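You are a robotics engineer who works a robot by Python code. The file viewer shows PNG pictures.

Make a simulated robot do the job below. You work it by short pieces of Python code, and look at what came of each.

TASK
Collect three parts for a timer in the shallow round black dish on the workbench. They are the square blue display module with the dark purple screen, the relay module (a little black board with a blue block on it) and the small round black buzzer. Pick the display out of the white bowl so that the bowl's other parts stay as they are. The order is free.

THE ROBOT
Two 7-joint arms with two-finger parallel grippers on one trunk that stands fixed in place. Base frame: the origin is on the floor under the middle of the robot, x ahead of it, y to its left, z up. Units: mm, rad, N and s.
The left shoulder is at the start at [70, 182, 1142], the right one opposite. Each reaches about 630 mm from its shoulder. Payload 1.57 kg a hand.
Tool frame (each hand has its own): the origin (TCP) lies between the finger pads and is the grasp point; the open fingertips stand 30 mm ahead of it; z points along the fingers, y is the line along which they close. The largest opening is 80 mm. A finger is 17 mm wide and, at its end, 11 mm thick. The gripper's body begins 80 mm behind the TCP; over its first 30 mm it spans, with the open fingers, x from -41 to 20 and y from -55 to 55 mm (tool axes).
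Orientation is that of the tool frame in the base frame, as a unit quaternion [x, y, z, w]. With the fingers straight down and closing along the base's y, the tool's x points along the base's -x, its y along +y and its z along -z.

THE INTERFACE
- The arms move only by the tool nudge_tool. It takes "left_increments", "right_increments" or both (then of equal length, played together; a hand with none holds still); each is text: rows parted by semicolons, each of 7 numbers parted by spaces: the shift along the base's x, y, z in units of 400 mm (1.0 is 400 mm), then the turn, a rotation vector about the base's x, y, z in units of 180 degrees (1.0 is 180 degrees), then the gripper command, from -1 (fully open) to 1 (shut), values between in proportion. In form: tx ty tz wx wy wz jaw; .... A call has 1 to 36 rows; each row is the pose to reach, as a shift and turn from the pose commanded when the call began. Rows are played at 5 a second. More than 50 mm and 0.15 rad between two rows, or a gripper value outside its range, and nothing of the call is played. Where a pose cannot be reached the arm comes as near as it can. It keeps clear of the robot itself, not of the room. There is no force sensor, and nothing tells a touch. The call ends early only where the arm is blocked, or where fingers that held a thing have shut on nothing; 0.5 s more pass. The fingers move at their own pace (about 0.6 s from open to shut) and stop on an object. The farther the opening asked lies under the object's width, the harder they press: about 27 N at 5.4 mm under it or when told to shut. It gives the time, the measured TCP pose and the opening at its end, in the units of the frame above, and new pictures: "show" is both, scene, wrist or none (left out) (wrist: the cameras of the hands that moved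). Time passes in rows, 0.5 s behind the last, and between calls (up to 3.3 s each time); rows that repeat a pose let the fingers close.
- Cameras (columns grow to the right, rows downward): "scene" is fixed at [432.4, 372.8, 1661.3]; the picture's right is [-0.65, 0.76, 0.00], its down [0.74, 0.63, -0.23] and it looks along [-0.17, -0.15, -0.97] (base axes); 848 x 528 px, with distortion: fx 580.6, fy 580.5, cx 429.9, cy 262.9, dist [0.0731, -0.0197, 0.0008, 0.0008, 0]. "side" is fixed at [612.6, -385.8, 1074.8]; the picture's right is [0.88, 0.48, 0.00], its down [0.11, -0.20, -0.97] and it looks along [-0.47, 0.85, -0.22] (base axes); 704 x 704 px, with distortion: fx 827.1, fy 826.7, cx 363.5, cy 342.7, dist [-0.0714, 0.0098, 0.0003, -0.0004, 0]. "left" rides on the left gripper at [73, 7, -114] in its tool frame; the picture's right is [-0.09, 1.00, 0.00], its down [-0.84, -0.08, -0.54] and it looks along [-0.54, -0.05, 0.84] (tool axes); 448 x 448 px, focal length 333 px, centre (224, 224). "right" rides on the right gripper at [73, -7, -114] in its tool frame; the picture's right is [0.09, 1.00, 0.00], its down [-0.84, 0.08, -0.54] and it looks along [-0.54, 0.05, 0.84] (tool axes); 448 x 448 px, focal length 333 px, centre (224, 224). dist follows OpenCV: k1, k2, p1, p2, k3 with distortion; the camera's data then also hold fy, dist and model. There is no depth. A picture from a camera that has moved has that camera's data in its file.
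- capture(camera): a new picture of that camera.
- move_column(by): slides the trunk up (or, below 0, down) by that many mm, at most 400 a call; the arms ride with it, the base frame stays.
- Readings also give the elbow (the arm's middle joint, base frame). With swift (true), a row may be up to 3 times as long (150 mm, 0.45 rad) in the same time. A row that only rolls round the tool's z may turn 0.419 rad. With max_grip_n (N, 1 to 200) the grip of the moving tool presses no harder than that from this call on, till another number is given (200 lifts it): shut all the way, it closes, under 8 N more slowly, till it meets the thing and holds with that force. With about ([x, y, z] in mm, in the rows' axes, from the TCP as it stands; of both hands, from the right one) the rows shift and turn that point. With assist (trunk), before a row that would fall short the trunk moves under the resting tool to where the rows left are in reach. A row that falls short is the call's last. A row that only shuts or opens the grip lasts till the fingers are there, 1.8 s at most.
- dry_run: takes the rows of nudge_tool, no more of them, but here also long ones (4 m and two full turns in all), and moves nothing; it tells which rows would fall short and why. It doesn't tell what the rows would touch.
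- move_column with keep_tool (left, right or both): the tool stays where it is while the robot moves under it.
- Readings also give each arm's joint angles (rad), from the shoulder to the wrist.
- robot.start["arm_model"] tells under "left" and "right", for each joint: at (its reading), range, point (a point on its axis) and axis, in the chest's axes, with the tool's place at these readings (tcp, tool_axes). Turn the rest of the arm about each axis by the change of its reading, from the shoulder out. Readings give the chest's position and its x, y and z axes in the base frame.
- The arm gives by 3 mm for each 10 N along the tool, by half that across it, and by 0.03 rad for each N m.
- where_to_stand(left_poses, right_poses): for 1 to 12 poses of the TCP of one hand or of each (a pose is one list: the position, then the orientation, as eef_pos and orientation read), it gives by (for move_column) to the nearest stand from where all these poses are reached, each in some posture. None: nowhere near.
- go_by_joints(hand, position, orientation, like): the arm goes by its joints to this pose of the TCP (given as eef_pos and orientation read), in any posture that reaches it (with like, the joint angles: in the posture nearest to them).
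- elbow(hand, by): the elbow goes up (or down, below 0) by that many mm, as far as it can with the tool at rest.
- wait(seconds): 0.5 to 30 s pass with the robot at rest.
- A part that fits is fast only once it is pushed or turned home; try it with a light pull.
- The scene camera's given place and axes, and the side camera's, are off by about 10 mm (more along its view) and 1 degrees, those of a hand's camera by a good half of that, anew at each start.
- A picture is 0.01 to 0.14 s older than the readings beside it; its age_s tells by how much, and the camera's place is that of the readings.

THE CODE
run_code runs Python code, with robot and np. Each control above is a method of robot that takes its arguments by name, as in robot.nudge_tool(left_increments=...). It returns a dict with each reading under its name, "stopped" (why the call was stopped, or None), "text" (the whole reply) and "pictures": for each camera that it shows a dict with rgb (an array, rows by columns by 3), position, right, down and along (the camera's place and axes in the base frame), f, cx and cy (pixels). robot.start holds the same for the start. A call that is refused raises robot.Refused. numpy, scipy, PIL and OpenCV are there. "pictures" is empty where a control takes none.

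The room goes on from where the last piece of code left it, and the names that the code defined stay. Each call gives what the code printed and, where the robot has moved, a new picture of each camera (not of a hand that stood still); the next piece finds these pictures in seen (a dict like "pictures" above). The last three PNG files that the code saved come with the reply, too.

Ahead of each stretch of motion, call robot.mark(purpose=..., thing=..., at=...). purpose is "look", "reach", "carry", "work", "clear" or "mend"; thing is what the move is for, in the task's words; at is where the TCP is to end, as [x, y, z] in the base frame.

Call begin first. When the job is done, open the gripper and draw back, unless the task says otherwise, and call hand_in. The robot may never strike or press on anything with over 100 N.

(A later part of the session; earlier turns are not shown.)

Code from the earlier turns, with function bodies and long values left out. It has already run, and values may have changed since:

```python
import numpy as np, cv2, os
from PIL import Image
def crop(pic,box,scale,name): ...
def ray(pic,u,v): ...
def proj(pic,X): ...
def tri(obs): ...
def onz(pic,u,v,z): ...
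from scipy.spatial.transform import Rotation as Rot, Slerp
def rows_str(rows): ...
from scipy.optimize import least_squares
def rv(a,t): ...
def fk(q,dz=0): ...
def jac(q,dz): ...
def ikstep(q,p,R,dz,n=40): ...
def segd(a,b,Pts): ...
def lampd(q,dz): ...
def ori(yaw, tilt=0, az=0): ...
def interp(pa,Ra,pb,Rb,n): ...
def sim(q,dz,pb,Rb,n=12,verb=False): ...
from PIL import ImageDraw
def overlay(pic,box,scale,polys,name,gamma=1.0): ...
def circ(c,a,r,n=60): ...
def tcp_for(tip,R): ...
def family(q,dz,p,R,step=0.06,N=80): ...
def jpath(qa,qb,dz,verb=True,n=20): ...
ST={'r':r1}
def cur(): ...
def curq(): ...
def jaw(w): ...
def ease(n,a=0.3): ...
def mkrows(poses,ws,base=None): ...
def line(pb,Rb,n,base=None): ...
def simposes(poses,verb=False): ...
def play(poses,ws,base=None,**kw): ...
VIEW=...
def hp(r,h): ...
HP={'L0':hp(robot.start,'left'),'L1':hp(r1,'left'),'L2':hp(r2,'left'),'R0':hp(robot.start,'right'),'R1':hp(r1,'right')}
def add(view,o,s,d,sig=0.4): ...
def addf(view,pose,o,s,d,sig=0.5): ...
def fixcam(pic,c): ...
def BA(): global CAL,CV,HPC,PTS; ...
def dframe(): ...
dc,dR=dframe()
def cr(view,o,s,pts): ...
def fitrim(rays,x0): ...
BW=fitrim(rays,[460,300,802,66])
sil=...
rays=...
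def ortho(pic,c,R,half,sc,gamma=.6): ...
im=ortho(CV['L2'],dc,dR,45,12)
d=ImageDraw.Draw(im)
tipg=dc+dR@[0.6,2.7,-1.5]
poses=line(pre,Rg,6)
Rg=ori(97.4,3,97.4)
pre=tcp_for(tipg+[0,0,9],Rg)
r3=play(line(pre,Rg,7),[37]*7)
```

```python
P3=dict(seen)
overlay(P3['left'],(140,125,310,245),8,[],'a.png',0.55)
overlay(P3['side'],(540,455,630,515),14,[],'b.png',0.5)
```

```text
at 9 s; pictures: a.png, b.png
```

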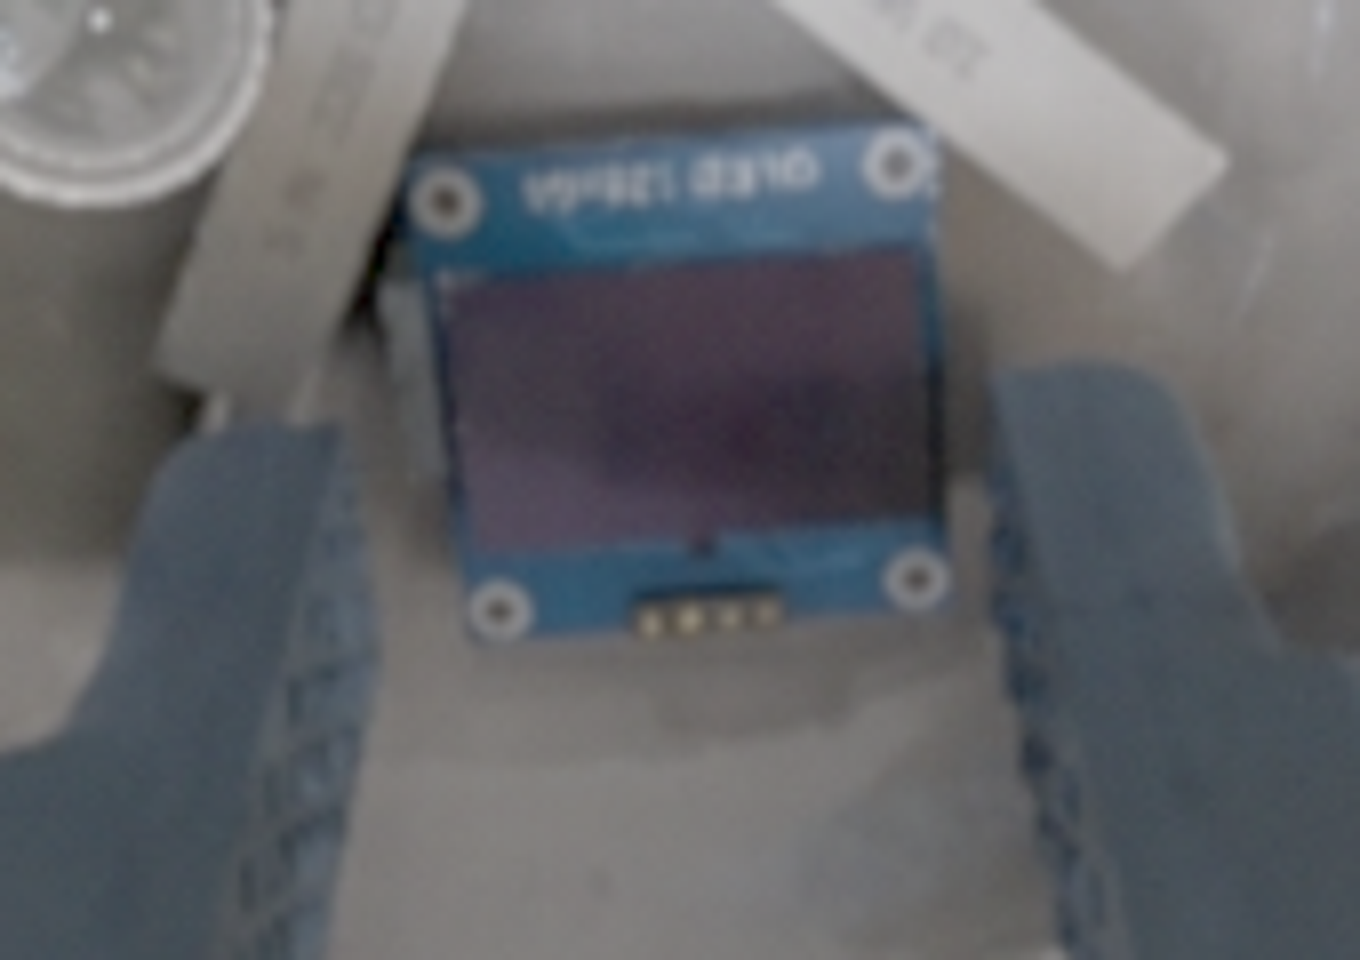

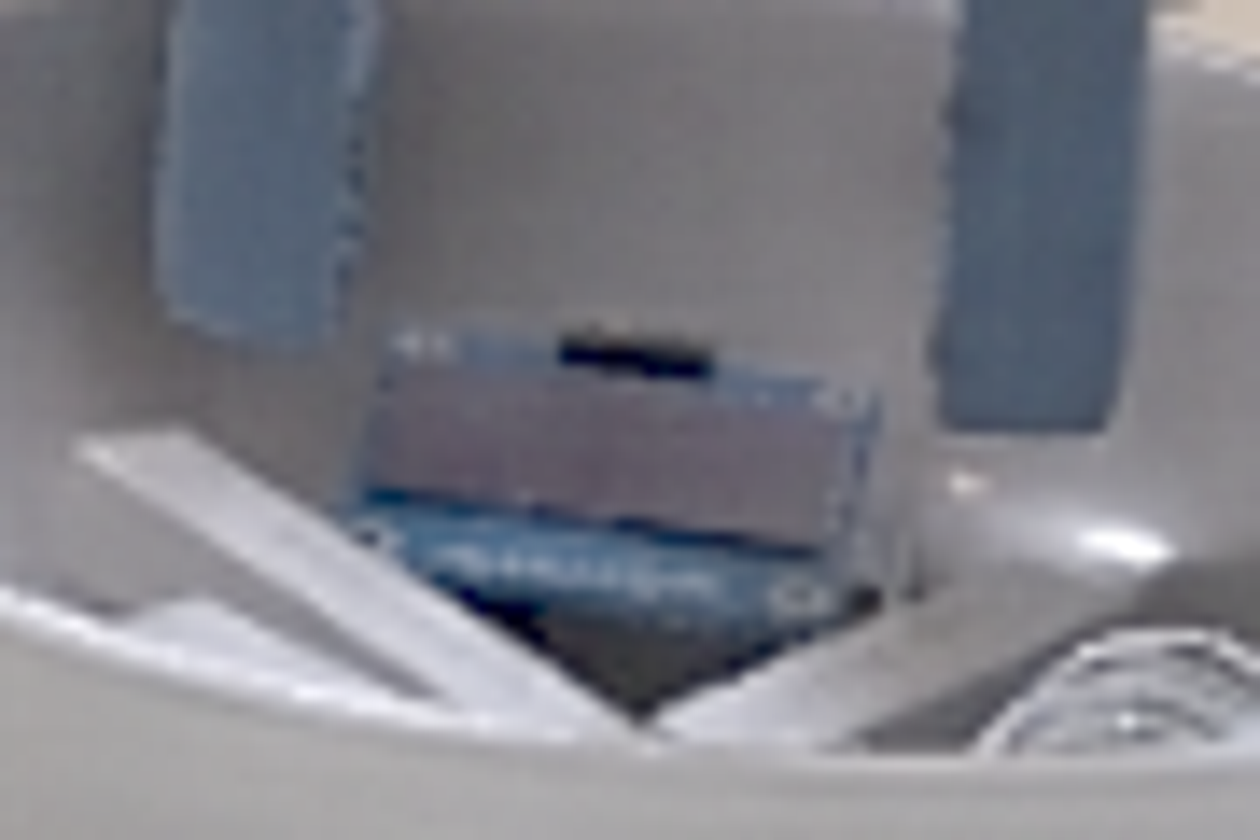

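```python
VIEW['L3']=(P3['left'],'left','L3');HP['L3']=hp(r3,'left')
add('L3',(140,125),8,dict(A=(897,163),B=(917,578),C=(499,610),D=(446,202)),.15)
add('L3',(140,125),8,dict(r2c=(1125,275),r2d=(1232,162),r3d=(152,370),k1=(380,283),k2=(415,485)),.4)
addf('L3','L3',(140,125),8,{(1,-1):(342,424),(1,1):(990,372),(-1,-1):(380,655)},.4)
addf('D','L3',(540,455),14,{(1,1):(328,358),(1,-1):(940,430)},.4)
BA();dc,dR=dframe();print(dc,dR.round(3))
for k in ['r2b','r2c','r2d','r3b','r3c','r3d','k1','k2']:print(k,(dR.T@(PTS[k]-dc)).round(1))
p,R,w=HPC['L3'];print('tip in display frame',(dR.T@(p+30*R[:,2]-dc)).round(2),(dR.T@R).round(3))
for a,b in [((342,424),(940,430)),((990,372),(328,358))]:
    X,e=tri([(CV['L3'],140+a[0]/8-.5,125+a[1]/8-.5),(CV['D'],540+b[0]/14-.5,455+b[1]/14-.5)]);print((dR.T@(X-dc)).round(1),e)
```

```text
rms 0.85 max 5.7 finger [-0.76  0.85 -0.04]
scene [ 2.  -0.9 -8.6] [ 0.36 -0.09  0.26]
side [-4.7  2.5  5.8] [ 0.28  0.32 -0.05]
left [-0.3  1.1 -0.9] [ 0.31  0.16 -0.3 ]
right [ 6.4 -2.   6.3] [ 0.27  0.09 -0.26]
L0 [ 0.1 -0.1 -0.3] [-0.07  0.09 -0.01]
L1 [-0.1  0.6  0.1] [ 0.05 -0.    0.08]
L2 [-0.5 -0.1  0.9] [ 0.    0.06 -0.01]
L3 [ 1.1 -0.2 -0.3] [ 0.01 -0.04  0.06]
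R0 [-0.6 -0.2 -0.4] [-0.06  0.03  0.05]
R1 [0.2 0.1 0.2] [-0.   -0.01 -0.02]
ring pitch 26.955600752658146 26.936292333983374
[448.73137296 325.98905774 778.86618119] [[ 0.992 -0.127  0.013]
 [ 0.127  0.985 -0.115]
 [ 0.002  0.116  0.993]]
r2b [  8.8 -38.    2.2]
r2c [-26.6  -6.3   2.4]
r2d [-32.7 -12.8   3.5]
r3b [  6.  -33.5   1.3]
r3c [25.9  0.4 -2.2]
r3d [33.3 -4.  -1.8]
k1 [18.5 -8.  -2.1]
k2 [17.8  4.5 -0.1]
tip in display frame [1.42 4.77 6.92] [[-0.001 -1.    -0.003]
 [-0.998  0.001 -0.065]
 [ 0.065  0.003 -0.998]]
[20.7 -2.6  7.3] [0.2, 0.2]
[-18.   -2.4   6.6] [0.0, 0.0]
at 9 s; pictures: none, as the robot has not moved
```

```python
def rel(d,n,w,**kw):
    p,R=cur();return play(line(p+np.array(d),R,n),[w]*n,**kw)
r4=rel(dR@[-0.2,-2.1,-8.55],4,37,show='both')
P4=r4['pictures'];print(P4.keys())
if 'side' not in P4:P4['side']=robot.capture(camera='side')['pictures']['side']
overlay(P4['left'],(140,125,310,245),8,[],'a.png',0.5)
overlay(P4['side'],(540,455,630,515),14,[],'b.png',0.5)
```

```text
stopped None pos [448.5 327.2 808.9] err [-0.3 -0.5  1. ] rot err [ 0.16  0.01 -0.  ] tip [448.2 328.8 778.9] w 36.8
  q [-1.171  2.491  0.899  0.799 -1.108  1.517 -1.419] dz -180.9 elbow [244.6, 300.8, 1018.7] lamp [186. 227. 347.]
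dict_keys(['scene', 'left'])
at 10 s; pictures: scene, left, side, a.png, b.png
```

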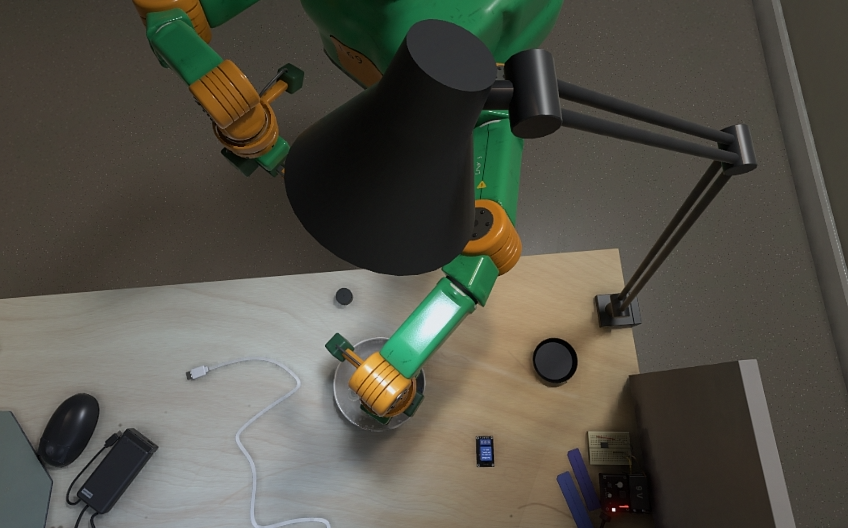

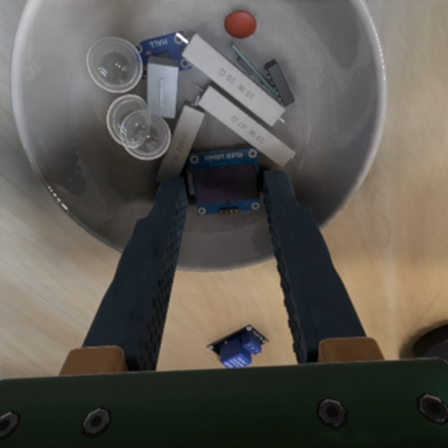

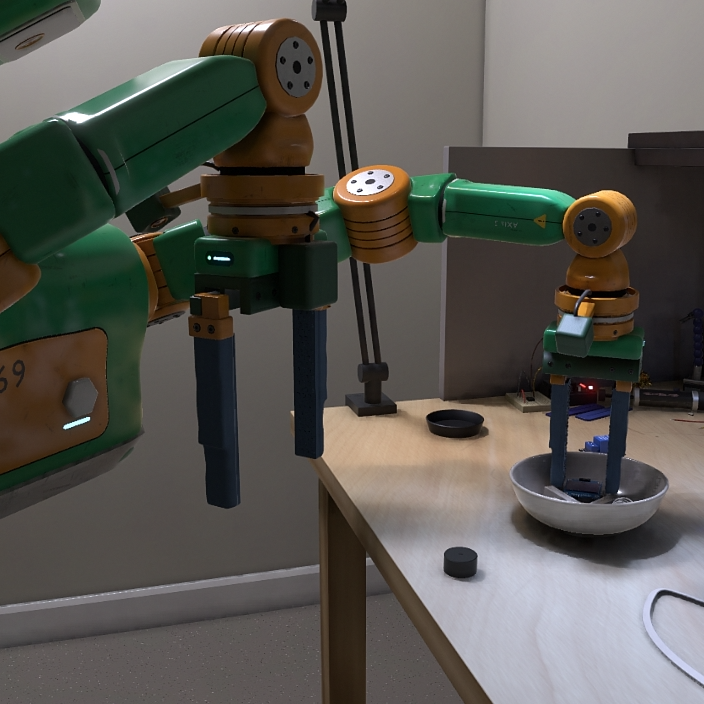

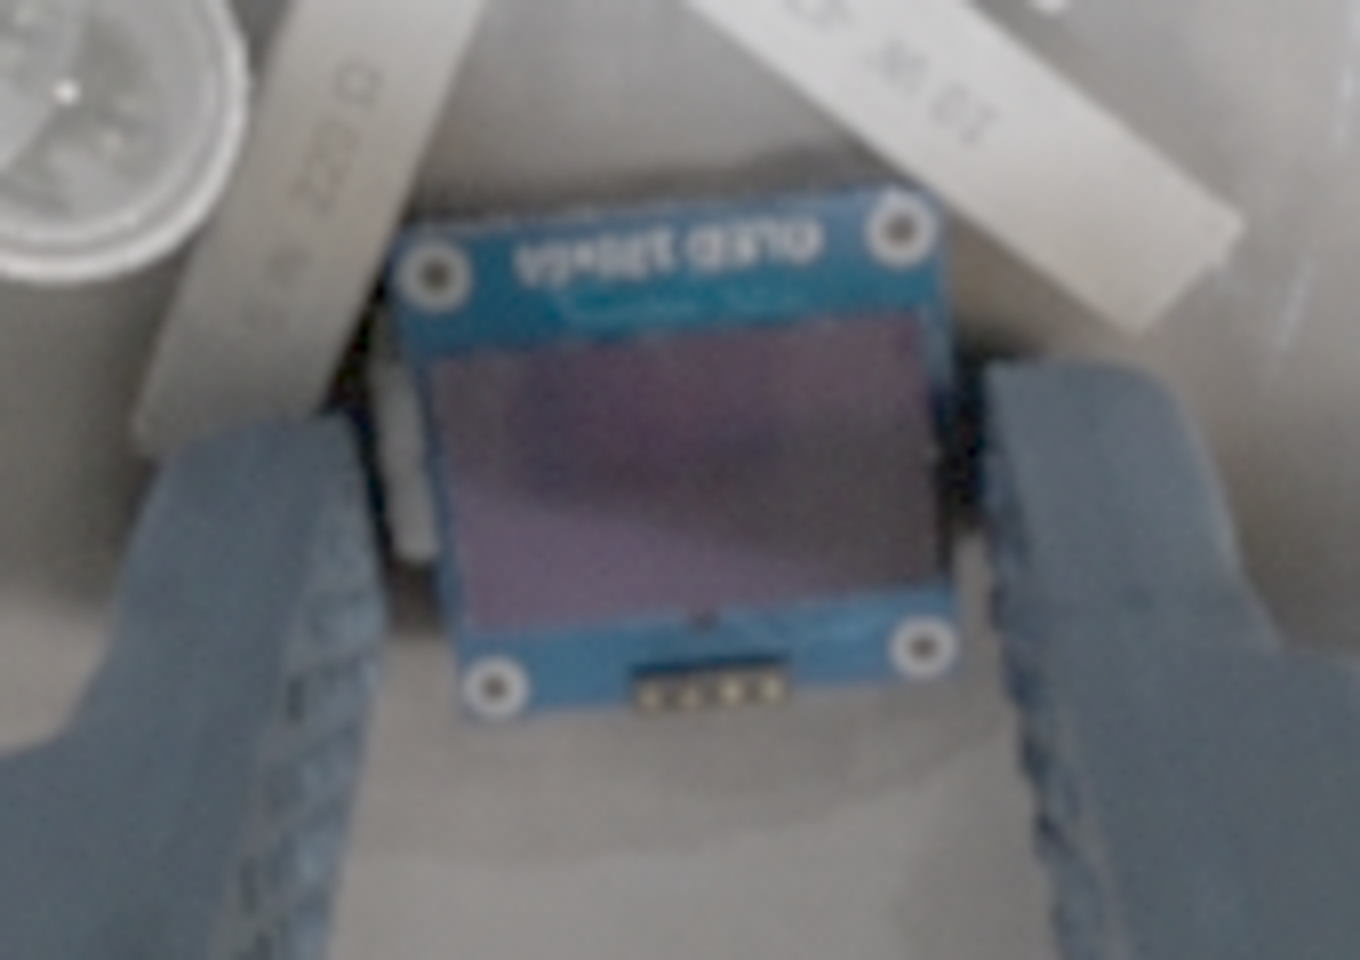

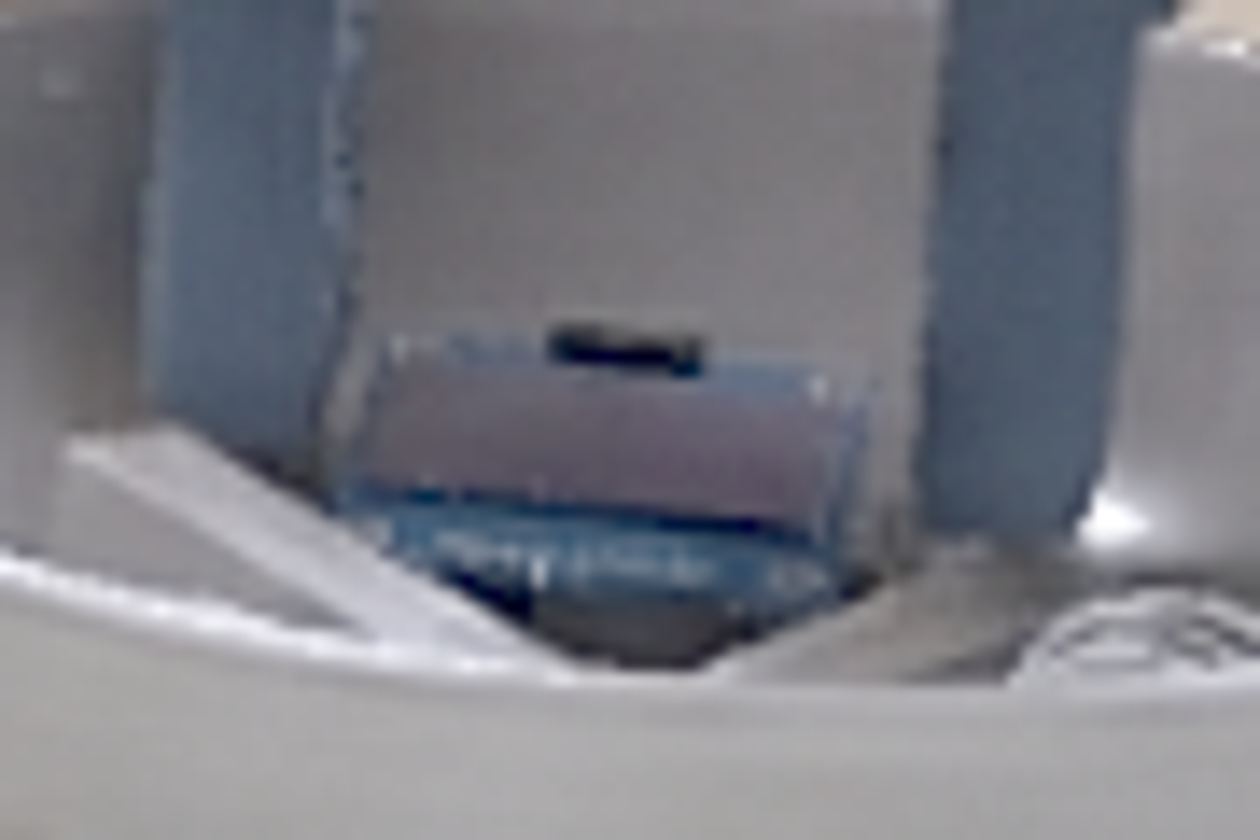

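```python
def cam(pic,c='left'): return fixcam(pic,CAL[c])
RING=np.array([[-1,-1,0],[-1,1,0],[1,1,0],[1,-1,0]])*13.47
def fitdisp(obs,c0,R0_):
    def f(x):
        X=c0+x[:3]+RING@(Rot.from_rotvec(x[3:]).as_matrix()@R0_).T
        return np.concatenate([((proj(c,X)-(np.array(o)+np.array(uv)/s-.5))/sg).ravel() for c,o,s,uv,sg in obs])
    s=least_squares(f,np.zeros(6));print('res',s.fun.round(1));return c0+s.x[:3],Rot.from_rotvec(s.x[3:]).as_matrix()@R0_
c4=cam(P4['left']);off=HPC['L3'][0]-HP['L3'][0];c4['position']=c4['position']+off
c,Rn=fitdisp([(c4,(140,125),8,[(901,231),(923,647),(495,688),(435,274)],.15),(CV['D'],(540,455),14,[(368,530),(412,342),(832,383),(797,577)],.4)],dc,dR)
print(c-dc,np.degrees(Rot.from_matrix(Rn@dR.T).as_rotvec()))
p,R=cur();p=p+off
for k in [(1,1),(-1,1),(1,-1),(-1,-1)]:
    X=p+R@[8*k[0],18.4*k[1],30];print(k,(Rn.T@(X-c)).round(1),(dR.T@(X-dc)).round(1))
a=np.asarray(P3['side']['rgb'])[440:550,500:680];b=np.asarray(seen['side']['rgb'])[440:550,500:680]
Image.fromarray(np.vstack([a,b]).astype(np.uint8)).resize((900,1100),Image.BICUBIC).save('a.png')
```

```text
res [ 2.6 -1.2  2.1  1.4 -2.5  0.5 -3.6  1.2 -3.1  0.9 -0.9  2.8 -1.6  3.8
 -2.9  1.5]
[-0.62236249 -2.5533728   0.74455245] [-2.40049023 -1.37209027  0.23617448]
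(1, 1) [-16.6  -3.   -0.9] [-17.5  -5.5   0. ]
(-1, 1) [-16.5  13.   -1.1] [-17.5  10.5  -1. ]
(1, -1) [20.2 -3.3 -1.7] [19.3 -5.6 -0.1]
(-1, -1) [20.3 12.7 -1.9] [19.3 10.4 -1.1]
at 10 s; pictures: a.png
```

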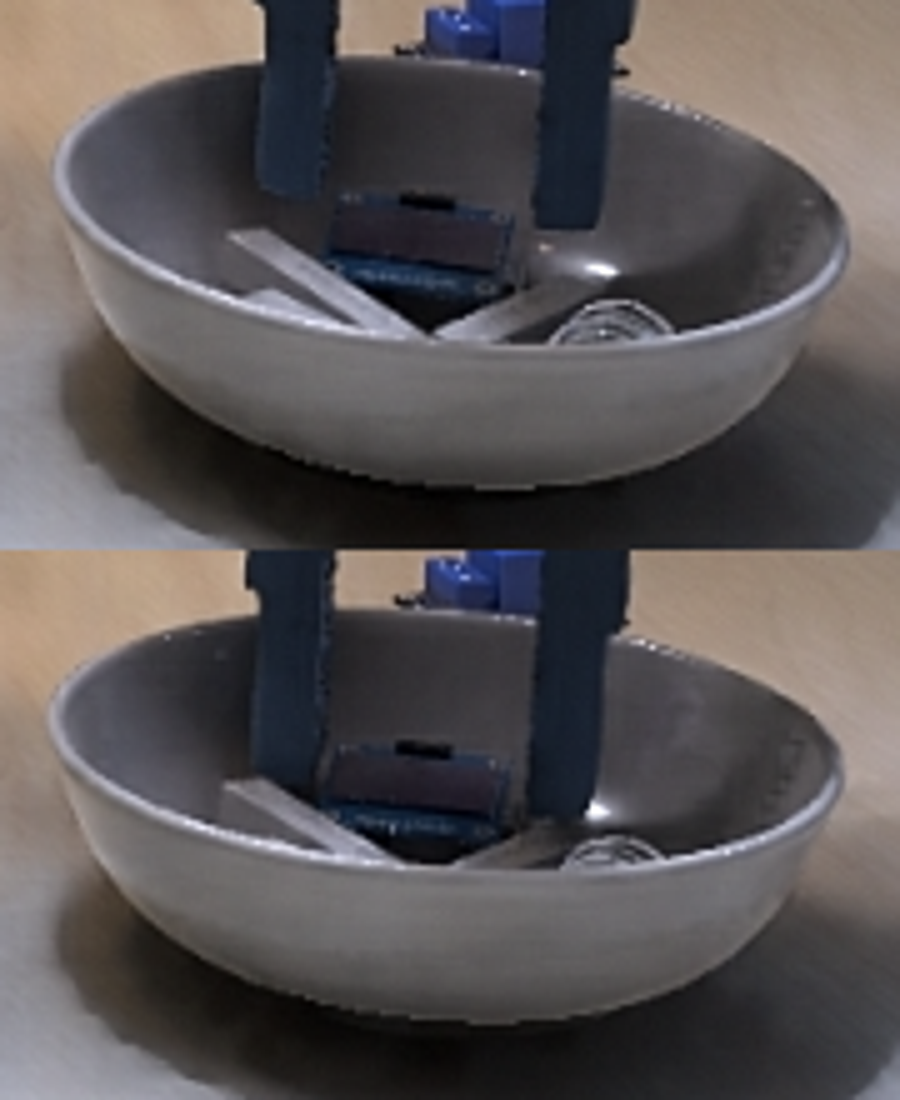

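```python
def look(box=(140,125,310,245),sbox=(540,455,630,515),s1=8,s2=14,g=.5):
    Pn={c:robot.capture(camera=c)['pictures'][c] for c in ('left','side')}
    overlay(Pn['left'],box,s1,[],'a.png',g);overlay(Pn['side'],sbox,s2,[],'b.png',g);return Pn
r5=rel([0,0,0],1,0,max_grip_n=6)
P5=look()
```

```text
stopped None pos [448.5 327.3 807.9] err [ 0.   0.1 -1. ] rot err [-0.5   0.29  0.1 ] tip [448.1 328.6 777.9] w 31.9
  q [-1.171  2.499  0.881  0.778 -1.082  1.518 -1.433] dz -179.7 elbow [244.5, 300.8, 1022.0] lamp [187. 228. 346.]
at 11 s; pictures: scene, left, side, a.png, b.png
```

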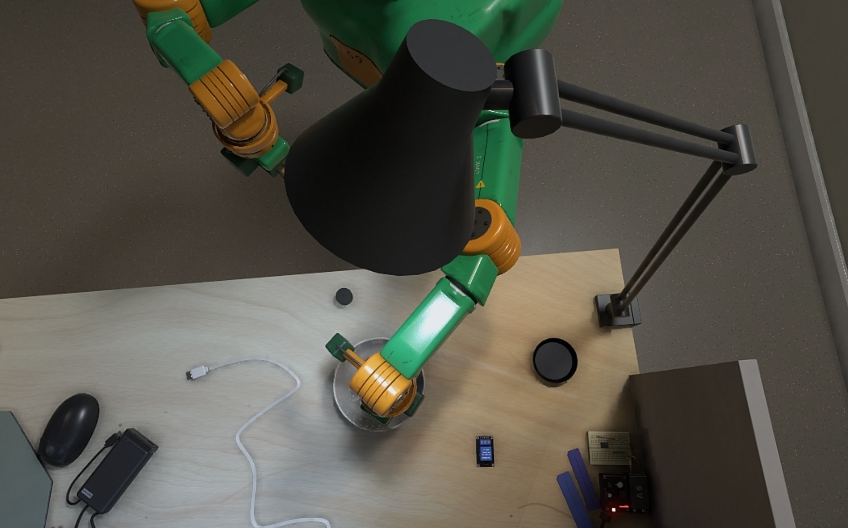

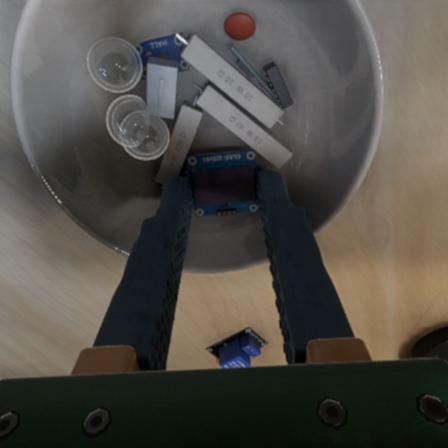

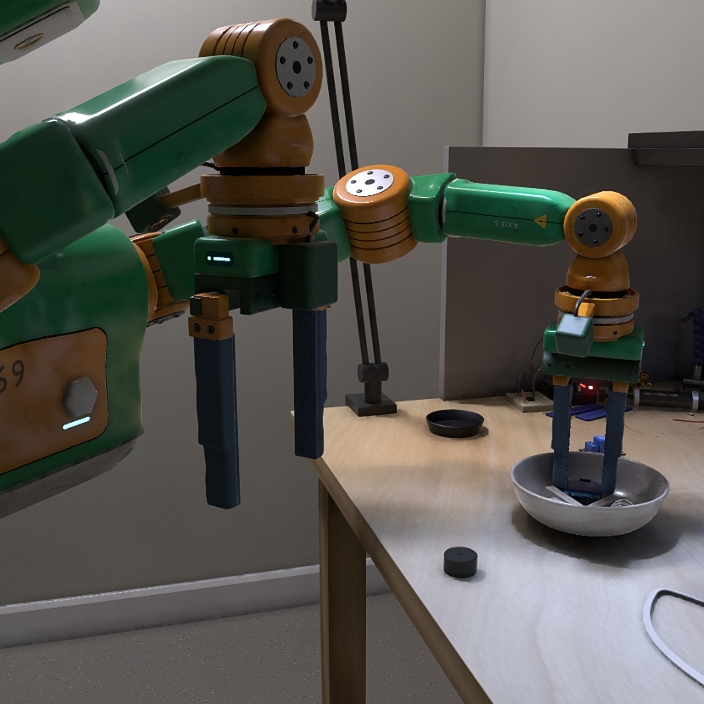

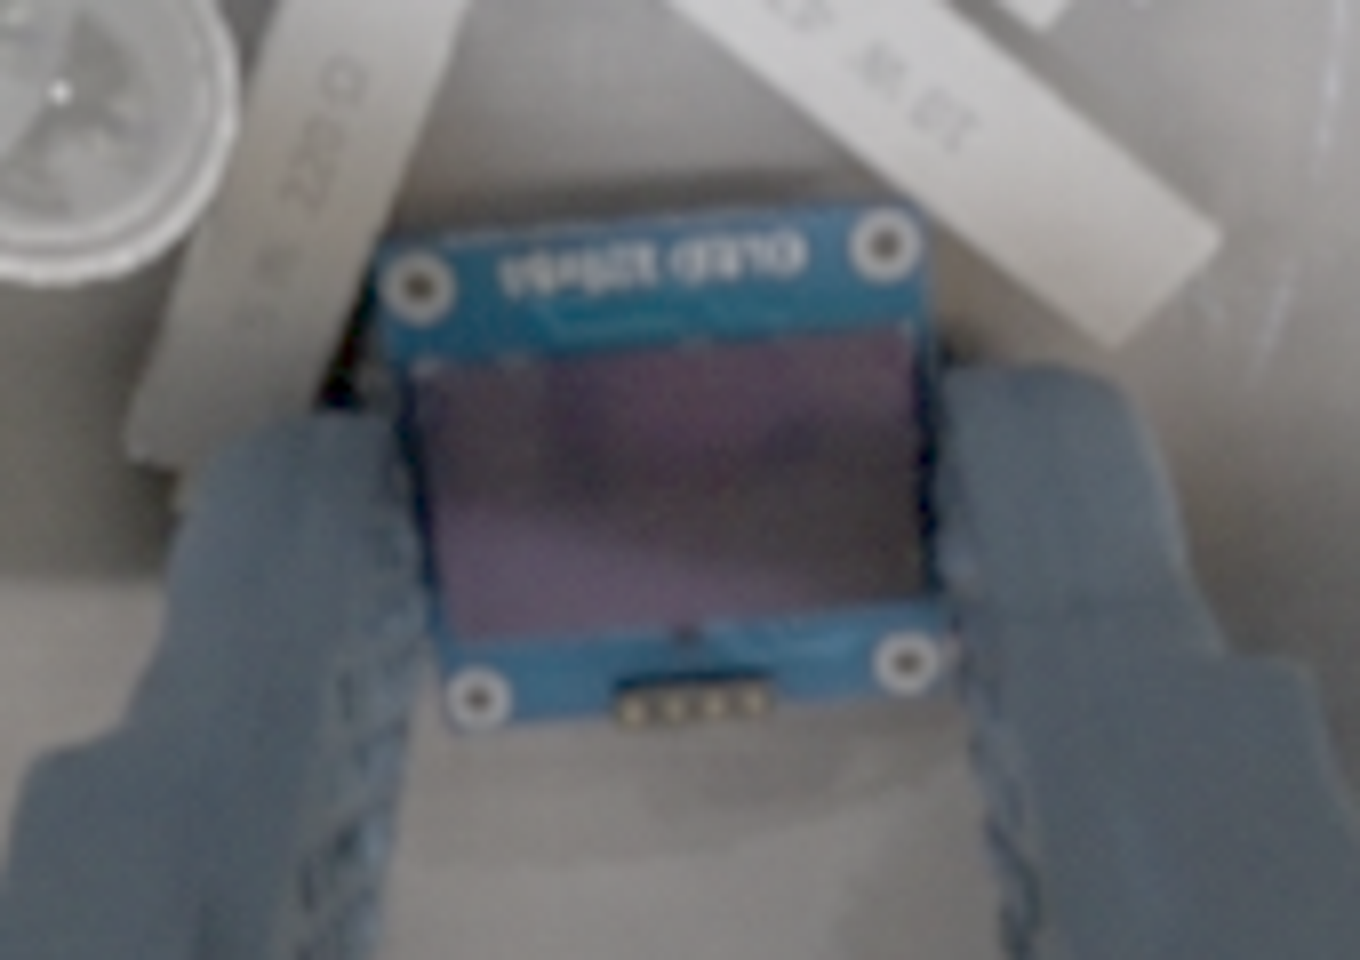

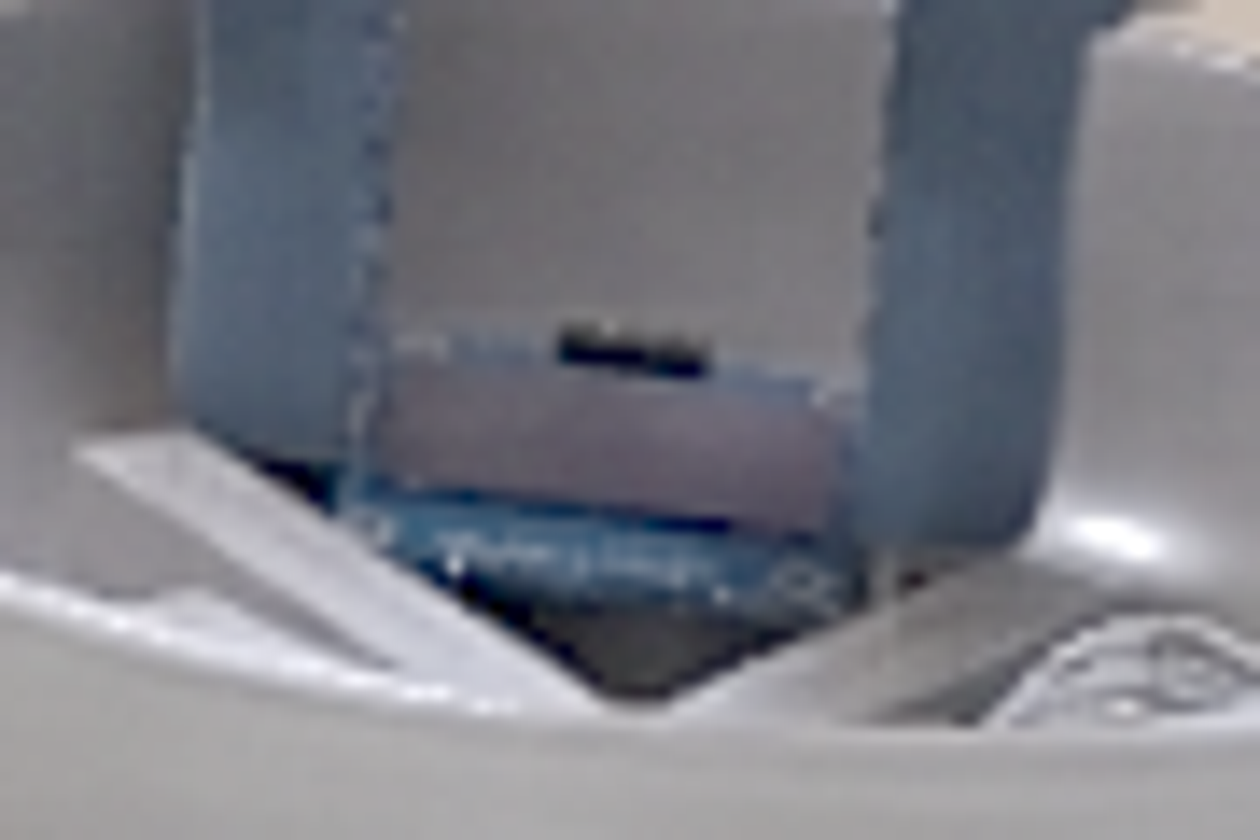

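```python
DISHC=np.array([261.6,476.1])
def bestq(tip,R,seed=None,q2=2.50):
    dz=curq()[1]
    yaw=np.arctan2(-R[1,0],-R[0,0])%(2*np.pi)
    if seed is None:seed=np.array([-0.12,2.45,-0.7,1.58,-0.5,0.95,-2.9+yaw-np.radians(50)])
    F=family(seed,dz,tcp_for(tip,R),R,step=.03,N=40)
    F=[q for q in F if q[1]<=q2+.005]
    return max(F,key=lambda q:lampd(q,dz)[1]+q[1])
q,dz=curq()
for nm,tip,R in [('disp',[262,476],ori(97)),('disp',[262,476],ori(150)),('disp',[262,476],ori(180)),('disp tilt',[262,476],ori(170,6,170)),('relay',[268,472],ori(60,20,60)),('relay',[269,476],ori(90,20,90)),('relay',[255,476],ori(97,20,97)),('buz',[246,476],ori(180,10,180)),('buz',[248,484],ori(150,10,150)),('buz',[277,478],ori(97,10,97))]:
    qq=bestq(tip+[800],R);print(nm,qq.round(2),fk(qq,dz)[2][3].round(),lampd(qq,dz));sim(qq,dz,tcp_for(tip+[766],R),R,4)
```

```text
disp [-0.35  2.5  -0.78  1.34 -0.18  1.1  -2.32] [ 144.  328. 1112.] [105.  84. 124.]
 -> [262. 476. 796.] [-0.41  2.44 -0.76  1.4  -0.18  0.98 -2.32] err 0.0 0.0 elbow [ 149.  336. 1101.] lamp [ 99.  85. 123.]
disp [-0.35  2.5  -0.78  1.34 -0.18  1.1  -1.4 ] [ 144.  328. 1112.] [105.  84. 124.]
 -> [262. 476. 796.] [-0.41  2.44 -0.76  1.4  -0.18  0.98 -1.39] err 0.0 0.0 elbow [ 149.  336. 1101.] lamp [ 99.  85. 123.]
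disp [-0.35  2.5  -0.78  1.35 -0.18  1.1  -0.88] [ 144.  328. 1112.] [105.  84. 124.]
 -> [262. 476. 796.] [-0.41  2.44 -0.76  1.4  -0.18  0.98 -0.87] err 0.0 0.0 elbow [ 149.  336. 1101.] lamp [ 99.  85. 123.]
disp tilt [-0.46  2.5  -0.69  1.25 -0.24  1.19 -0.97] [ 161.  327. 1104.] [107. 102. 139.]
 -> [265. 475. 796.] [-0.52  2.45 -0.67  1.3  -0.25  1.07 -0.96] err 0.0 0.0 elbow [ 167.  334. 1092.] lamp [103. 102. 138.]
relay [ 0.11  2.5  -0.74  1.95 -1.03  0.7  -2.22] [  70.  326. 1130.] [129.  82. 113.]
 -> [263. 463. 794.] [-0.    2.46 -0.77  1.98 -1.12  0.54 -2.11] err 0.0 0.0 elbow [  88.  333. 1123.] lamp [116.  82. 113.]
relay [-0.1   2.49 -0.55  1.81 -1.03  0.89 -1.63] [ 107.  326. 1127.] [110.  96. 140.]
 -> [269. 466. 794.] [-0.2   2.46 -0.57  1.85 -1.1   0.76 -1.54] err 0.0 0.0 elbow [ 122.  332. 1117.] lamp [102.  97. 140.]
relay [-0.08  2.5  -0.57  1.83 -1.03  0.92 -1.52] [ 104.  325. 1128.] [111.  95. 132.]
 -> [256. 466. 794.] [-0.18  2.46 -0.59  1.86 -1.11  0.8  -1.43] err 0.0 0.0 elbow [ 119.  332. 1118.] lamp [103.  95. 132.]
buz [-0.5   2.5  -0.72  1.22 -0.23  1.25 -0.83] [ 167.  326. 1100.] [109. 105. 133.]
 -> [251. 476. 796.] [-0.57  2.46 -0.69  1.27 -0.23  1.14 -0.81] err 0.0 0.0 elbow [ 173.  333. 1089.] lamp [105. 105. 132.]
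buz [-0.41  2.5  -0.68  1.33 -0.39  1.15 -1.23] [ 154.  326. 1109.] [107. 100. 132.]
 -> [253. 481. 796.] [-0.48  2.46 -0.66  1.38 -0.4   1.03 -1.21] err 0.0 0.0 elbow [ 161.  333. 1097.] lamp [102. 100. 131.]
buz [-0.27  2.5  -0.61  1.51 -0.56  0.97 -1.95] [ 135.  325. 1119.] [106.  96. 144.]
 -> [278. 473. 796.] [-0.35  2.46 -0.6   1.56 -0.59  0.85 -1.92] err 0.0 0.0 elbow [ 144.  332. 1108.] lamp [101.  97. 143.]
at 11 s; pictures: none, as the robot has not moved
```

```python
robot.mark(purpose='carry',thing='display module',at=[262,476,796])
p,R=cur()
ds=[(0,0,1),(0,.3,3),(0,.8,6.5),(0,1.3,12),(0,2,20),(-1,2.5,29),(-4,3.5,38),(-8,5,45),(-11,7,49)]
r6=play([(p+np.array(d),R) for d in ds],[0]*len(ds))
P6=look(box=(60,0,360,245),s1=4,sbox=(500,420,680,550),s2=7,g=.6)
```

```text
stopped None pos [436.3 335.2 855.8] err [-1.2  0.9 -1.1] rot err [-0.07 -0.25  0.07] tip [436.  336.5 825.8] w 31.9
  q [-1.038  2.492  0.864  0.759 -1.075  1.644 -1.468] dz -181.6 elbow [232.9, 302.1, 1040.7] lamp [179. 214. 331.]
at 14 s; pictures: scene, left, side, a.png, b.png
```

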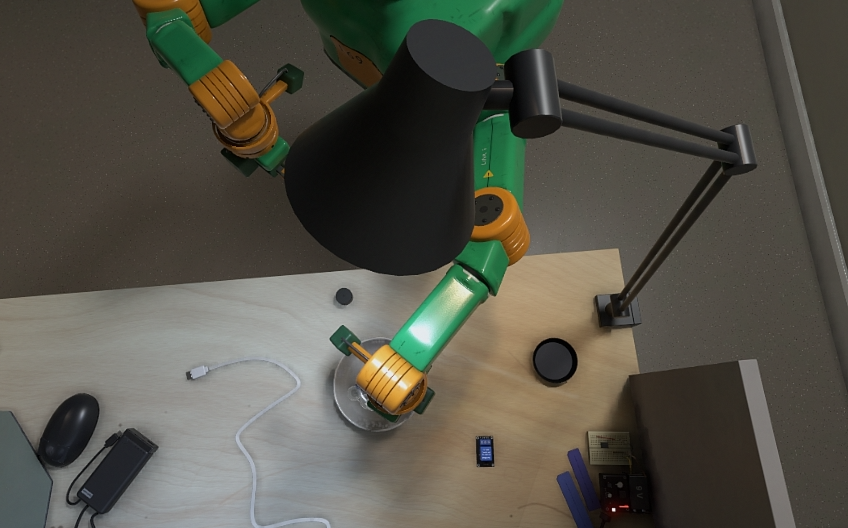

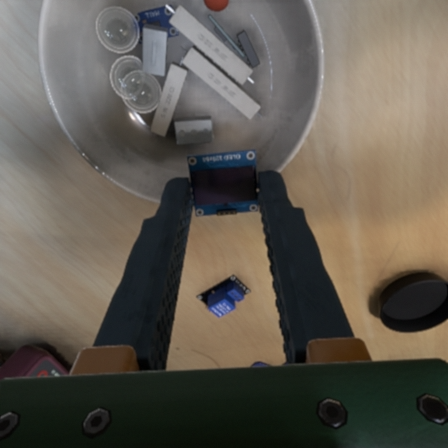

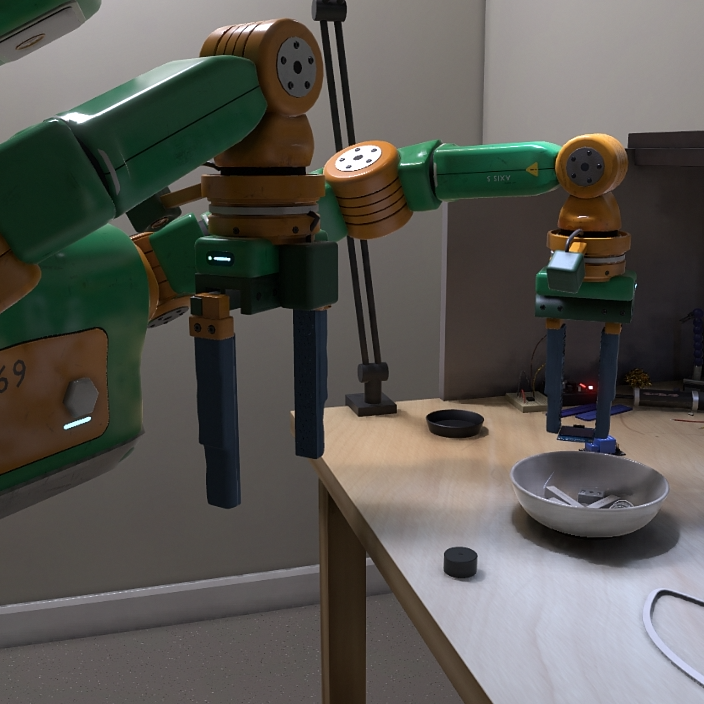

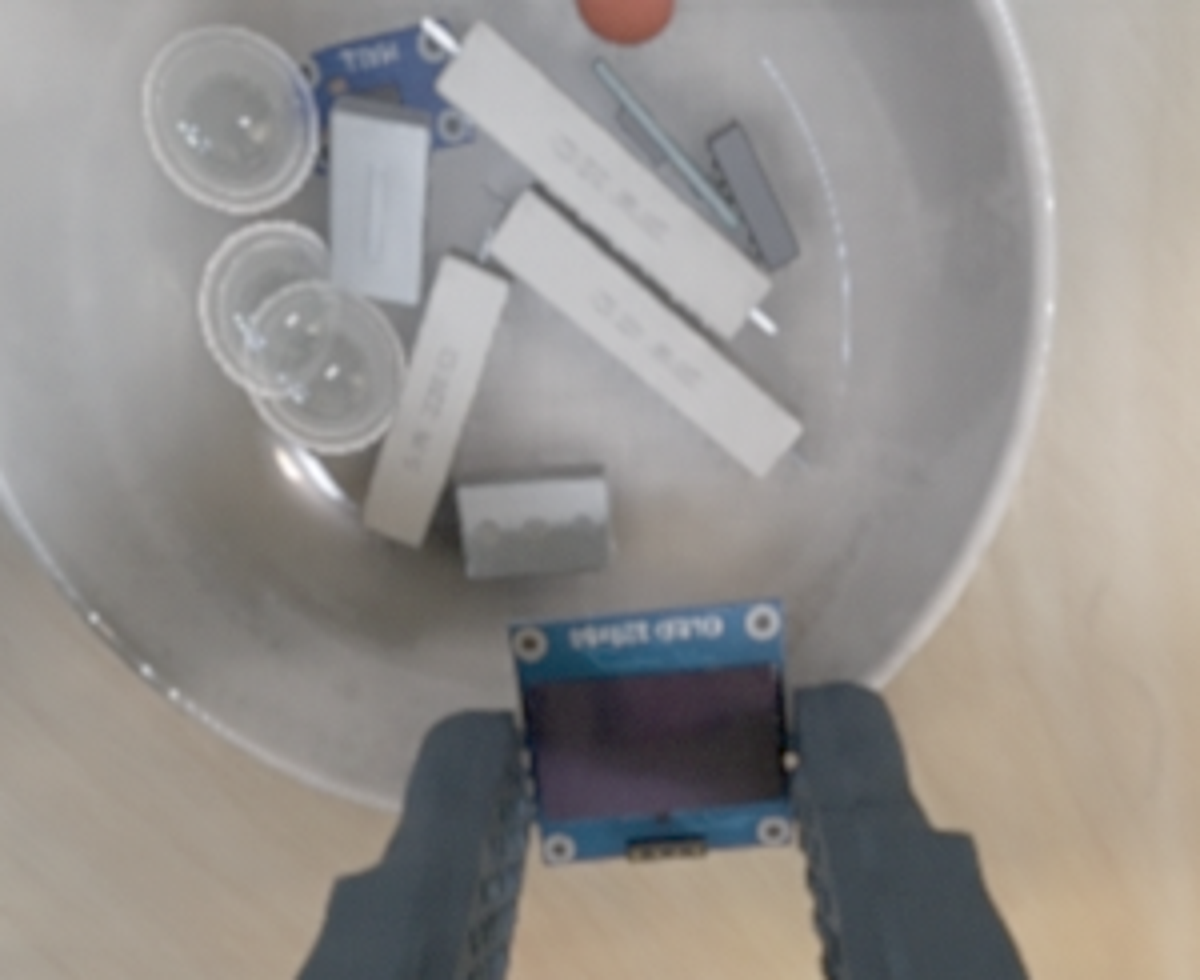

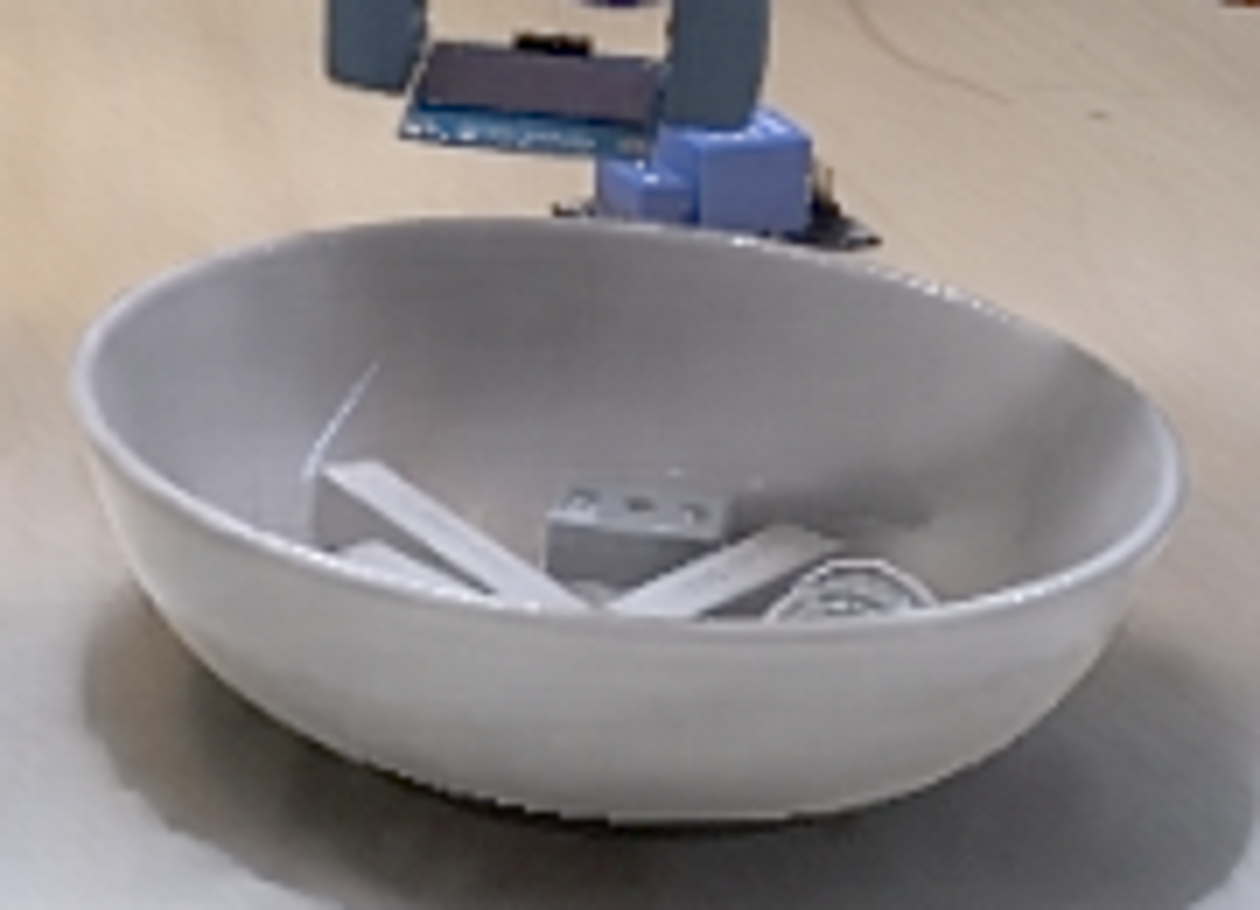

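```python
c6=cam(P6['left']);p,R=cur()
c,Rn=fitdisp([(c6,(60,0),4,[(763,622),(774,831),(559,849),(529,643)],.2)],p+30*R[:,2],dR)
print('display in tool',(R.T@(c-p)).round(1),(R.T@Rn).round(3))
for k,uv in dict(r2c=(762,478),r2d=(804,431),r3d=(363,525),r3b=(510,278),r1a=(482,18),k1=(455,484)).items():
    print(k,(onz(c6,60+uv[0]/4-.5,uv[1]/4-.5,PTS[k][2])-PTS[k]).round(1))
Rs=ori(170,0,170);tips=[262,476,800]
qs=bestq(tips,Rs);q,dz=curq();print(qs.round(2));print(jpath(q,qs,dz)[0])
```

```text
res [-0.  -0.   0.1  0.  -0.1 -0.   0.   0. ]
display in tool [ 2.5 -0.3 28.1] [[-0.003 -0.999  0.043]
 [-1.     0.003  0.011]
 [-0.011 -0.043 -0.999]]
r2c [-1.2  0.8  0. ]
r2d [-1.3  1.3  0. ]
r3d [-2.5  0.8  0. ]
r3b [-1.6 -0.7  0. ]
r1a [-2.7  1.   0. ]
k1 [-2.   0.2  0. ]
[-0.35  2.5  -0.78  1.34 -0.18  1.1  -1.05]
    [437. 338. 828.] [-0.    0.05 -1.  ] [ 238.  303. 1042.] [179. 214. 331.]
    [430. 347. 827.] [-0.01  0.07 -1.  ] [ 232.  305. 1050.] [171. 209. 324.]
    [420. 359. 824.] [-0.02  0.09 -1.  ] [ 226.  307. 1058.] [161. 202. 313.]
    [408. 372. 821.] [-0.04  0.09 -0.99] [ 218.  309. 1066.] [152. 193. 299.]
    [393. 387. 818.] [-0.05  0.09 -0.99] [ 210.  312. 1074.] [143. 182. 281.]
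    [376. 402. 815.] [-0.06  0.09 -0.99] [ 201.  315. 1081.] [133. 169. 261.]
    [356. 418. 812.] [-0.07  0.07 -1.  ] [ 191.  318. 1088.] [125. 155. 238.]
    [335. 433. 809.] [-0.06  0.05 -1.  ] [ 180.  320. 1095.] [117. 139. 212.]
    [312. 448. 806.] [-0.05  0.03 -1.  ] [ 169.  323. 1101.] [111. 122. 185.]
    [288. 463. 803.] [-0.03  0.01 -1.  ] [ 156.  325. 1106.] [107. 104. 155.]
    [262. 476. 800.] [-0.  0. -1.] [ 144.  327. 1111.] [106.  85. 124.]
[106.  85. 124.]
at 14 s; pictures: none, as the robot has not moved
```

```python
def gojoints(tip,R,like):
    r=robot.go_by_joints(hand='left',position=[float(x) for x in tcp_for(tip,R)],orientation=[float(x) for x in Rot.from_matrix(R).as_quat()],like=[float(x) for x in like]);ST['r']=r
    p,Rm=cur();q,dz=curq()
    print('stopped',r['stopped'],'t',r['time'],'tip',(p+30*Rm[:,2]).round(1),'rot err',np.degrees(Rot.from_matrix(Rm@R.T).as_rotvec()).round(2),'w',r['left_grip_width'])
    print('  q',q,'dz',round(dz,1),'elbow',r['left_elbow'],'lamp',lampd(q,dz));return r
tips=[262,476,793];qs=bestq(tips,Rs)
r7=gojoints(tips,Rs,qs)
P7=look(box=(135,80,315,250),s1=7,sbox=(410,375,500,445),s2=13,g=.45)
```

```text
stopped None t 16.0 tip [261.2 476.6 791.1] rot err [-0.09  0.24  0.02] w 31.9
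  q [-0.344  2.473 -0.761  1.351 -0.22   1.086 -1.023] dz -181.3 elbow [139.4, 330.2, 1108.6] lamp [103.  82. 124.]
at 16 s; pictures: scene, left, side, a.png, b.png
```

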